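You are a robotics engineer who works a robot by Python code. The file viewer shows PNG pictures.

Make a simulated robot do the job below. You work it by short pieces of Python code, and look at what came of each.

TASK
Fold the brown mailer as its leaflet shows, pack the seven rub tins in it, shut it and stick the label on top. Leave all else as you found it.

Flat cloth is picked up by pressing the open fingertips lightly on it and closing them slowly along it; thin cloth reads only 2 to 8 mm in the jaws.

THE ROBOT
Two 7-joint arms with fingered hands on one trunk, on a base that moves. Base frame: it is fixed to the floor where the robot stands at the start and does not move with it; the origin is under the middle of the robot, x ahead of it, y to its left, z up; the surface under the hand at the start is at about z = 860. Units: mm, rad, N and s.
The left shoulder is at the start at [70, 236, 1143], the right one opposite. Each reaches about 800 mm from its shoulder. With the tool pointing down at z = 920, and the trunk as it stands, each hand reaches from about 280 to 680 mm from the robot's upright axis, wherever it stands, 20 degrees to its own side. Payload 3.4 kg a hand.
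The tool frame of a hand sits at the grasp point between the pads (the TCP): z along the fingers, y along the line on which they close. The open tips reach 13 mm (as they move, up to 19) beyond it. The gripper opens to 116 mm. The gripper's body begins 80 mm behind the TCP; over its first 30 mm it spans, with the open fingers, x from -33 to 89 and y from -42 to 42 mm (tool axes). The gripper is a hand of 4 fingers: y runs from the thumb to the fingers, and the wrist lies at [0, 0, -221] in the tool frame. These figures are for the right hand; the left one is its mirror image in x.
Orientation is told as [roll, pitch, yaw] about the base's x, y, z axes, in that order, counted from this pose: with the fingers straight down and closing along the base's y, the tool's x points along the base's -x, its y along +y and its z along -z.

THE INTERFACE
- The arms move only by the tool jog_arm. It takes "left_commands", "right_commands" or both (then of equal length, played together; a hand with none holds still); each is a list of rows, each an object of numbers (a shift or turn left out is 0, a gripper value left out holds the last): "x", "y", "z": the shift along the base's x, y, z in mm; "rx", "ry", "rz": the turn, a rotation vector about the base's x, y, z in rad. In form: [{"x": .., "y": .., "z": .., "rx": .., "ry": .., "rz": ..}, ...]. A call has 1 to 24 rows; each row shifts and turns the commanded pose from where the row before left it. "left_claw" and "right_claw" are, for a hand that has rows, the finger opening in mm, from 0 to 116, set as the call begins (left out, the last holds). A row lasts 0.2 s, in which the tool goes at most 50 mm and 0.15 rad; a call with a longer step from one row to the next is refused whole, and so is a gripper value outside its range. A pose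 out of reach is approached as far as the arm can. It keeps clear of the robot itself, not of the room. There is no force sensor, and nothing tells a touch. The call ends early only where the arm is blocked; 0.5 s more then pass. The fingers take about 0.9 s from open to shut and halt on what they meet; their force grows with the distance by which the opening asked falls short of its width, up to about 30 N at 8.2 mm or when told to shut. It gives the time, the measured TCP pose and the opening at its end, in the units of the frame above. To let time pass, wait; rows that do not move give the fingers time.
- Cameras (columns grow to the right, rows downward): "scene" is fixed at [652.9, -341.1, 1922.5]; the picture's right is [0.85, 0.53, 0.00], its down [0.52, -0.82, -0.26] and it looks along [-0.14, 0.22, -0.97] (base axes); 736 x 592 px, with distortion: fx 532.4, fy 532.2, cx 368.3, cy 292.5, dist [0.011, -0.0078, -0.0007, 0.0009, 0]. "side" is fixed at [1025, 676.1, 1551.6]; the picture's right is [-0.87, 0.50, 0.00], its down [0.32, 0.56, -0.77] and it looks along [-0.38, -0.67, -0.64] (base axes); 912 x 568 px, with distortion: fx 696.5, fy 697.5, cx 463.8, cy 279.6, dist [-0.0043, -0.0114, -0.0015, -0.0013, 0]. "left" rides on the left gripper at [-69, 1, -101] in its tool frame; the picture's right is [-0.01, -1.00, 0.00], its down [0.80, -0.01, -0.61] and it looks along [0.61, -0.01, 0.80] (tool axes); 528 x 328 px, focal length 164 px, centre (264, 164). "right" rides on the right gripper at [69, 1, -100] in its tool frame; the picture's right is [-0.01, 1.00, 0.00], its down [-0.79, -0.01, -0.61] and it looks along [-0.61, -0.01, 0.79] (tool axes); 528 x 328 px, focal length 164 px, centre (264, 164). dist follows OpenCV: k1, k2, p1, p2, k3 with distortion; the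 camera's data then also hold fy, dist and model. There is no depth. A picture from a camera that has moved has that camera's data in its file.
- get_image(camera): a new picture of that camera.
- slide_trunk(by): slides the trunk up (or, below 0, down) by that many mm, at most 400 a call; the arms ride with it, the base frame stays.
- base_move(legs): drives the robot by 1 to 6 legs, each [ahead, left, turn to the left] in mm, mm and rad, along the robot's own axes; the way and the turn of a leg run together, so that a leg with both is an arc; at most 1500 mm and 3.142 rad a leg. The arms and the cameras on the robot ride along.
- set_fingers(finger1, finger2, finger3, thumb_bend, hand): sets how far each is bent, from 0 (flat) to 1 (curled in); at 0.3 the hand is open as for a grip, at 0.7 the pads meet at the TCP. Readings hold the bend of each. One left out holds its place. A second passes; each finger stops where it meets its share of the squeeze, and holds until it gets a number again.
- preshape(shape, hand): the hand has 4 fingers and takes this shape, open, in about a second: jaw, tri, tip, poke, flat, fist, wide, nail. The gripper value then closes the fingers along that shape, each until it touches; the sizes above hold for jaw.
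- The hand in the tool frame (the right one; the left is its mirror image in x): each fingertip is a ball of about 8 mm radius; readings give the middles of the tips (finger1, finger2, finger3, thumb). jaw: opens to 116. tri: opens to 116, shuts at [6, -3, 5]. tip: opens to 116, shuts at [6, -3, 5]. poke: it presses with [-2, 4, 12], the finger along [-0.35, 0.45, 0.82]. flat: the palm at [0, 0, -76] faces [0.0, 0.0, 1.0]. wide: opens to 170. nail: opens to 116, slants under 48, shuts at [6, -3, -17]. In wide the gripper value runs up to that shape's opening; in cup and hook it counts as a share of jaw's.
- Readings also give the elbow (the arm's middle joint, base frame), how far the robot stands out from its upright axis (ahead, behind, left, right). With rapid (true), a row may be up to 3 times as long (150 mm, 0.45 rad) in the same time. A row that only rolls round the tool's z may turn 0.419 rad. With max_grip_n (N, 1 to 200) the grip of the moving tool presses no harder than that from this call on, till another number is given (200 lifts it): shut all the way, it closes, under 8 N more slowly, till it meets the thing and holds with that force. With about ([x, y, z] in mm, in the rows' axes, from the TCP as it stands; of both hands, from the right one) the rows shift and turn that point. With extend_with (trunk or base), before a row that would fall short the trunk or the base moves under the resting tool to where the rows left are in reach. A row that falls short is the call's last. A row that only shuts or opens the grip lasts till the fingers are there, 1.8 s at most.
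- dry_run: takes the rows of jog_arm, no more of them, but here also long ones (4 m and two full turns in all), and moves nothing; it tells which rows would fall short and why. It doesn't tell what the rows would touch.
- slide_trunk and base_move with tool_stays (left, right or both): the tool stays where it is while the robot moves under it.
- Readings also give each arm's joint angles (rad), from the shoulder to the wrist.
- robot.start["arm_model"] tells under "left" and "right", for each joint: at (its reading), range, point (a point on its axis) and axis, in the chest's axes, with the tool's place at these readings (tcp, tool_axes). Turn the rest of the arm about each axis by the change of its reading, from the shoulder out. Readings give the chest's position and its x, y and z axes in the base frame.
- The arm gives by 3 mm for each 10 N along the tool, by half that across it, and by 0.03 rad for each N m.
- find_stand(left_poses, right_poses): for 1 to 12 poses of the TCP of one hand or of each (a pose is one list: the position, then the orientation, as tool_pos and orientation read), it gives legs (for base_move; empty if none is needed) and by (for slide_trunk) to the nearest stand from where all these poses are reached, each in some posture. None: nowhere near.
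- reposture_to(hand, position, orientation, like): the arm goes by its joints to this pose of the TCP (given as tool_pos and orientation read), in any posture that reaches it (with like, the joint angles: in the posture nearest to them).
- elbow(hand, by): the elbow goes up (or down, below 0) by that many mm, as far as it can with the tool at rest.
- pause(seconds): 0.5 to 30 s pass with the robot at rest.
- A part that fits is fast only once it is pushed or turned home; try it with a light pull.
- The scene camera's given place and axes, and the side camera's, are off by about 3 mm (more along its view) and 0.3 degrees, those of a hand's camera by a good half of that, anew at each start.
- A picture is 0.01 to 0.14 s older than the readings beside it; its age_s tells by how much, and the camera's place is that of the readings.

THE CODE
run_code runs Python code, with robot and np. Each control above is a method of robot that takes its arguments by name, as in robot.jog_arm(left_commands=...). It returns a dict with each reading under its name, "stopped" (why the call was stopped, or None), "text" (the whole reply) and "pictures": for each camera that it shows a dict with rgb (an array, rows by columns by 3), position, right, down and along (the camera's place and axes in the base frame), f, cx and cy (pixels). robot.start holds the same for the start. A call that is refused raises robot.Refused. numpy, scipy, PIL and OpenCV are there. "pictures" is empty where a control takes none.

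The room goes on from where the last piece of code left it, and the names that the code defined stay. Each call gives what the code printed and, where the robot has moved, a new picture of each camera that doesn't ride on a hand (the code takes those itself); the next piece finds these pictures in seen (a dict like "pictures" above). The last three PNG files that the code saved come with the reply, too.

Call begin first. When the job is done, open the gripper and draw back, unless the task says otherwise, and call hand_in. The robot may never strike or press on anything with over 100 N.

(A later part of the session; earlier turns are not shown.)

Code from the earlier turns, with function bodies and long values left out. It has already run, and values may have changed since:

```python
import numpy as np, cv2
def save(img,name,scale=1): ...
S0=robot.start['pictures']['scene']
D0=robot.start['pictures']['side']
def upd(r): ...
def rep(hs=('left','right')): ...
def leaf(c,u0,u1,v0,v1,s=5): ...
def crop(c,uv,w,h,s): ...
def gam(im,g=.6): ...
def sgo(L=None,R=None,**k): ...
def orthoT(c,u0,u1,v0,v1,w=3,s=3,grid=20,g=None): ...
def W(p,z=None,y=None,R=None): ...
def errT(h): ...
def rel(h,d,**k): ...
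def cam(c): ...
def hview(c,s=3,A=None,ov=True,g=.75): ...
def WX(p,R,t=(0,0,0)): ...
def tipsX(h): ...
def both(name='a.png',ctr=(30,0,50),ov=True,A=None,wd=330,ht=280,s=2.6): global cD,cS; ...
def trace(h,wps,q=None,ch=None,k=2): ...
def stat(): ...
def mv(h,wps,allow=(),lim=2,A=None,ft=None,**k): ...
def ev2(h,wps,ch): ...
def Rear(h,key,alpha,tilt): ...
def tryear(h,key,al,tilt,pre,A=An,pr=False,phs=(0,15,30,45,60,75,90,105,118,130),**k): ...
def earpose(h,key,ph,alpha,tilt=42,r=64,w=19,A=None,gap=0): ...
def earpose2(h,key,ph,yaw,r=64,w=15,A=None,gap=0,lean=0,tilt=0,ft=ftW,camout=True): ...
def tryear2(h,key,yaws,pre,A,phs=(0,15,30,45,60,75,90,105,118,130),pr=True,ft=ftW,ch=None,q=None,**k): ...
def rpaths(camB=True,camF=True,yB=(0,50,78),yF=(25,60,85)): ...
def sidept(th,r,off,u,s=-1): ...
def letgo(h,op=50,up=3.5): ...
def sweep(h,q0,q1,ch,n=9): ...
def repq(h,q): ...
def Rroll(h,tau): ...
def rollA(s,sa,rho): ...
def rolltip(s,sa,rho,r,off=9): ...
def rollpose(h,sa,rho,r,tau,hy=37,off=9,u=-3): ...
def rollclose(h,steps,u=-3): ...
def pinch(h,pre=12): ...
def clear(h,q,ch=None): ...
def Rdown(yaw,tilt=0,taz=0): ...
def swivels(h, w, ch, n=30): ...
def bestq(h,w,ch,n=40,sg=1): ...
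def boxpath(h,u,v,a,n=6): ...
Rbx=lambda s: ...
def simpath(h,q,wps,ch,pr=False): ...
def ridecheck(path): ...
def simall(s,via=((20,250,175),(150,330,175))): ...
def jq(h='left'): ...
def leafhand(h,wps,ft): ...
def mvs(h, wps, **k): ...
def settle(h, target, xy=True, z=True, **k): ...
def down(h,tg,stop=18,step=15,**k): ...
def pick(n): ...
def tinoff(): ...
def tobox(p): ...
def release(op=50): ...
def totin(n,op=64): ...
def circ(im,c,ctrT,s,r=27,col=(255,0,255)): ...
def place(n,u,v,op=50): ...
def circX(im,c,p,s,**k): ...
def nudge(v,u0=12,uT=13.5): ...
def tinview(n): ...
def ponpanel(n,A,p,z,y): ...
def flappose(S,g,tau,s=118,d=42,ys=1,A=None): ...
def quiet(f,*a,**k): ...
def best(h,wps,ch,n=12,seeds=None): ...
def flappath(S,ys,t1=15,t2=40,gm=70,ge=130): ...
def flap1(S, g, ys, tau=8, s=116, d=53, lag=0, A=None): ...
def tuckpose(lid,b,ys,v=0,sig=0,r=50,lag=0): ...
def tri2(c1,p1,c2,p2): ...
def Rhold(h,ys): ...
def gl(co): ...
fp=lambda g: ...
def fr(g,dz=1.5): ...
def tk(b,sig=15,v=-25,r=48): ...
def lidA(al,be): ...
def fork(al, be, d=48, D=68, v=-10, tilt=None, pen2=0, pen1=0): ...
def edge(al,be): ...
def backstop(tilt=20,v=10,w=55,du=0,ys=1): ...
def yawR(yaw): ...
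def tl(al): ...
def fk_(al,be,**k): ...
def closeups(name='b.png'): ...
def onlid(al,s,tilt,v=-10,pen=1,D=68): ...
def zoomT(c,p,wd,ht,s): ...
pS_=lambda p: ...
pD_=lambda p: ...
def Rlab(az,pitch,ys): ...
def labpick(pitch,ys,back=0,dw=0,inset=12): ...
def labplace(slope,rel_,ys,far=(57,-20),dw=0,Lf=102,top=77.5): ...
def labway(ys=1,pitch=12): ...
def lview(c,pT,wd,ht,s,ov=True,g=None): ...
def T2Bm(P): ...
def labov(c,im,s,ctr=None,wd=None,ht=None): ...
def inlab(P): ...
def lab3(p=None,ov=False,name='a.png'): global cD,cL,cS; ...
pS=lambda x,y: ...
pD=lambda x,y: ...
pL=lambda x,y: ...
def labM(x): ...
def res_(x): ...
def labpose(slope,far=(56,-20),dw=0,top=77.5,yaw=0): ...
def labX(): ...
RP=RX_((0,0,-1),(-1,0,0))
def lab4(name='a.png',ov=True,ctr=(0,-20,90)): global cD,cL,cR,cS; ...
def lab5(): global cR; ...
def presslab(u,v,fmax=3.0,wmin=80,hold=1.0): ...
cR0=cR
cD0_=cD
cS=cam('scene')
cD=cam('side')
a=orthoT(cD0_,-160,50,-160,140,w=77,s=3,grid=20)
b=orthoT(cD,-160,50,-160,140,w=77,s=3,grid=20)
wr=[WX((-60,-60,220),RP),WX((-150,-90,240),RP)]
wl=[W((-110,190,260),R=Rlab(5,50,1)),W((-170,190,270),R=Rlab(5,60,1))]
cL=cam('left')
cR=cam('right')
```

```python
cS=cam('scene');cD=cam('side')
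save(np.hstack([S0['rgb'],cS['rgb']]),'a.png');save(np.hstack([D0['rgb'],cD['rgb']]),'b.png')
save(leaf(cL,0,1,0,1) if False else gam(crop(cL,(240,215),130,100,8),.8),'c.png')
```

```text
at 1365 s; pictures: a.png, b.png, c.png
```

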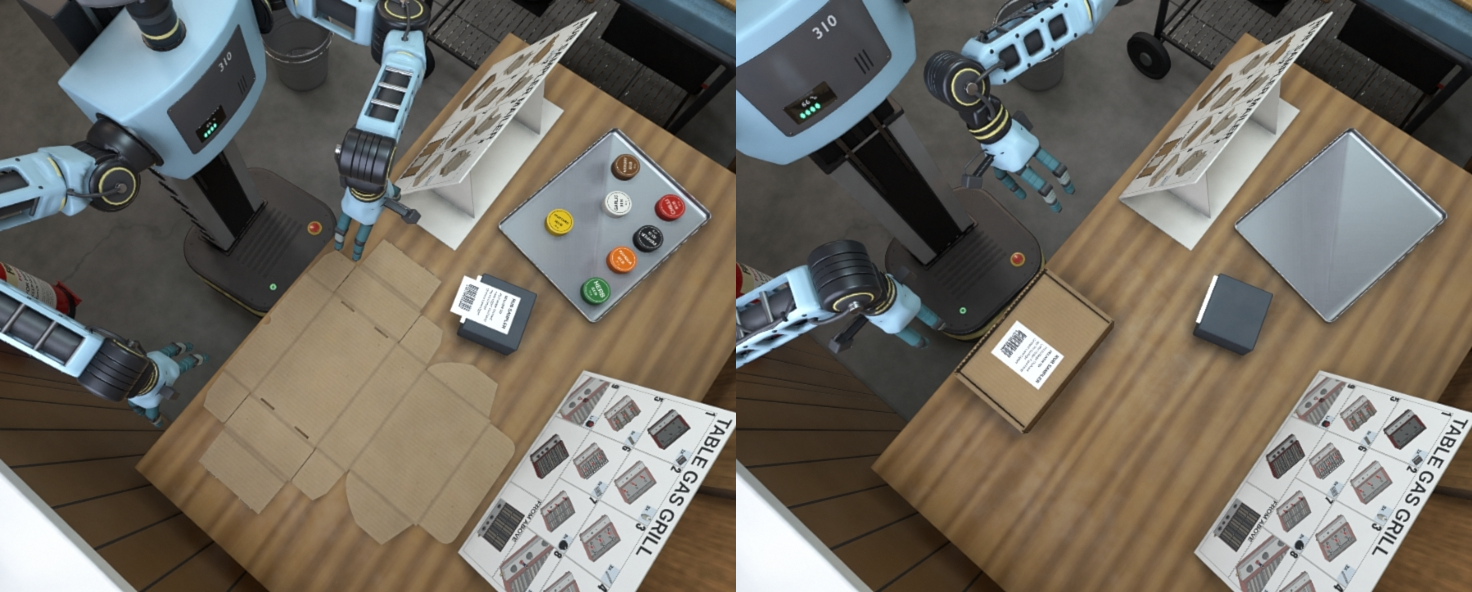

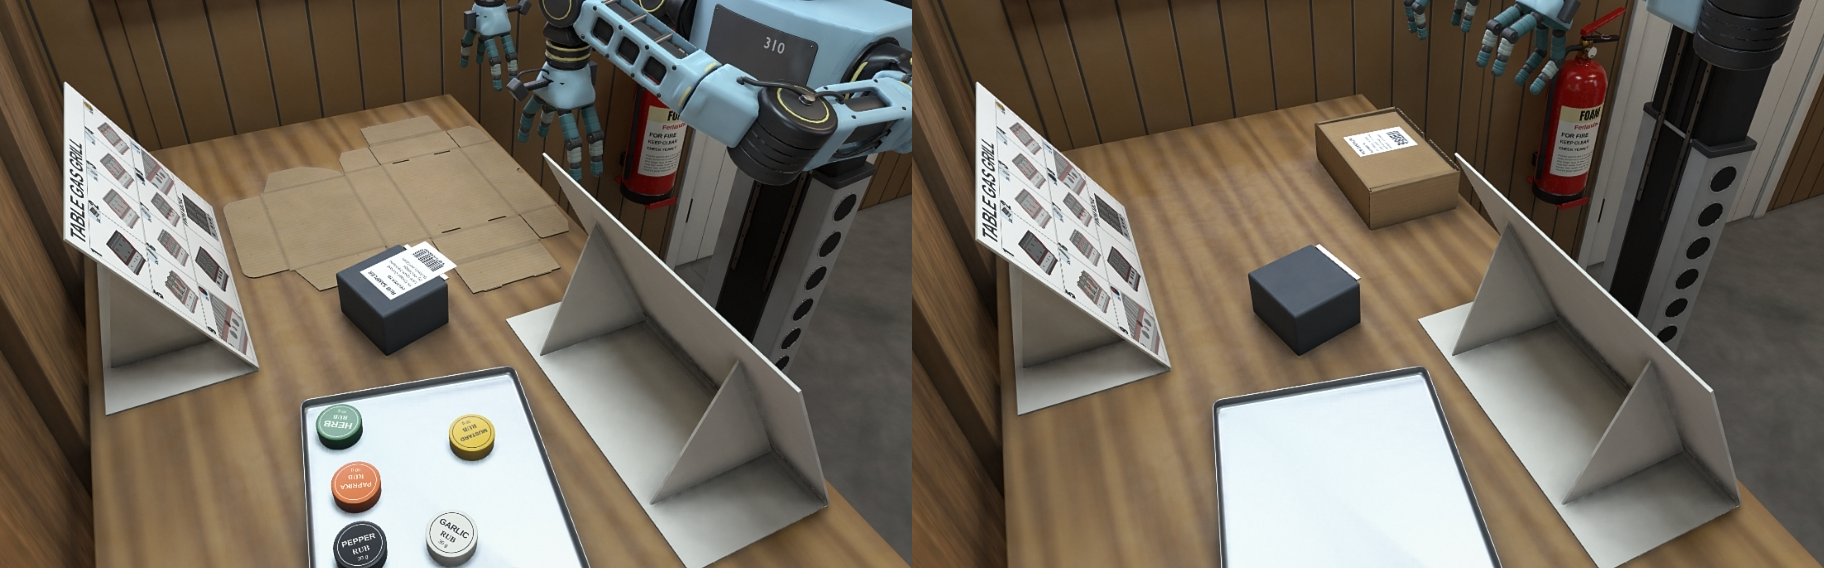

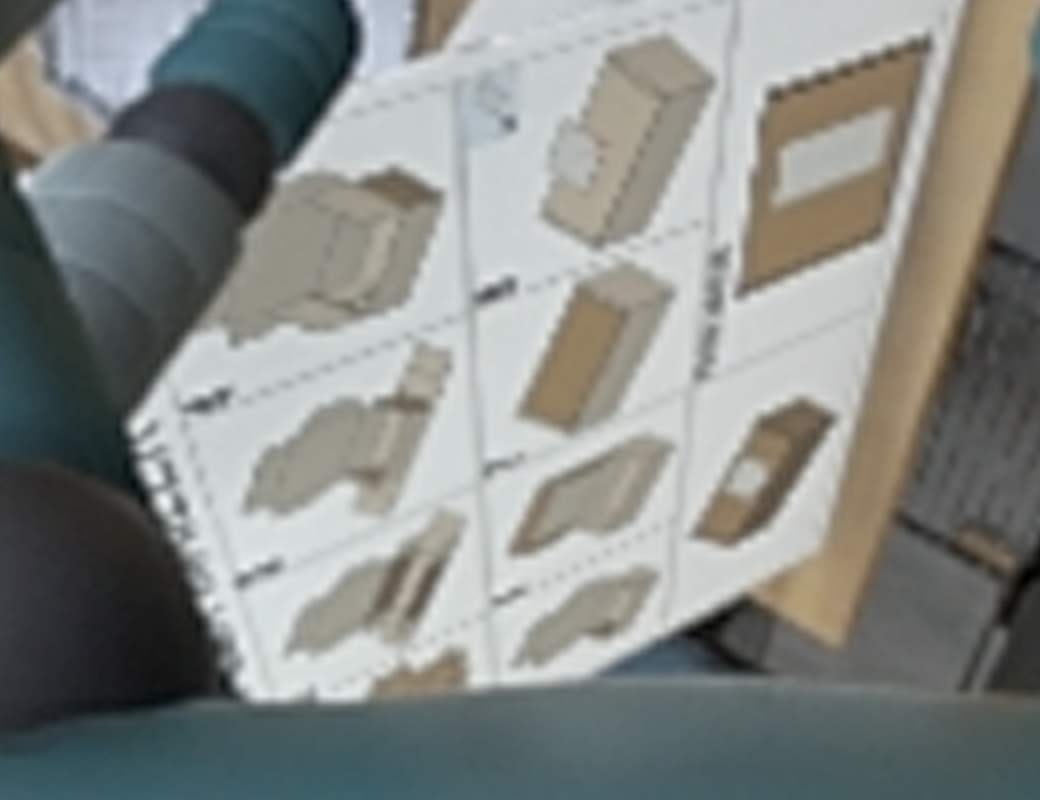

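Request:
hand_in()

```text
Handed in.
```

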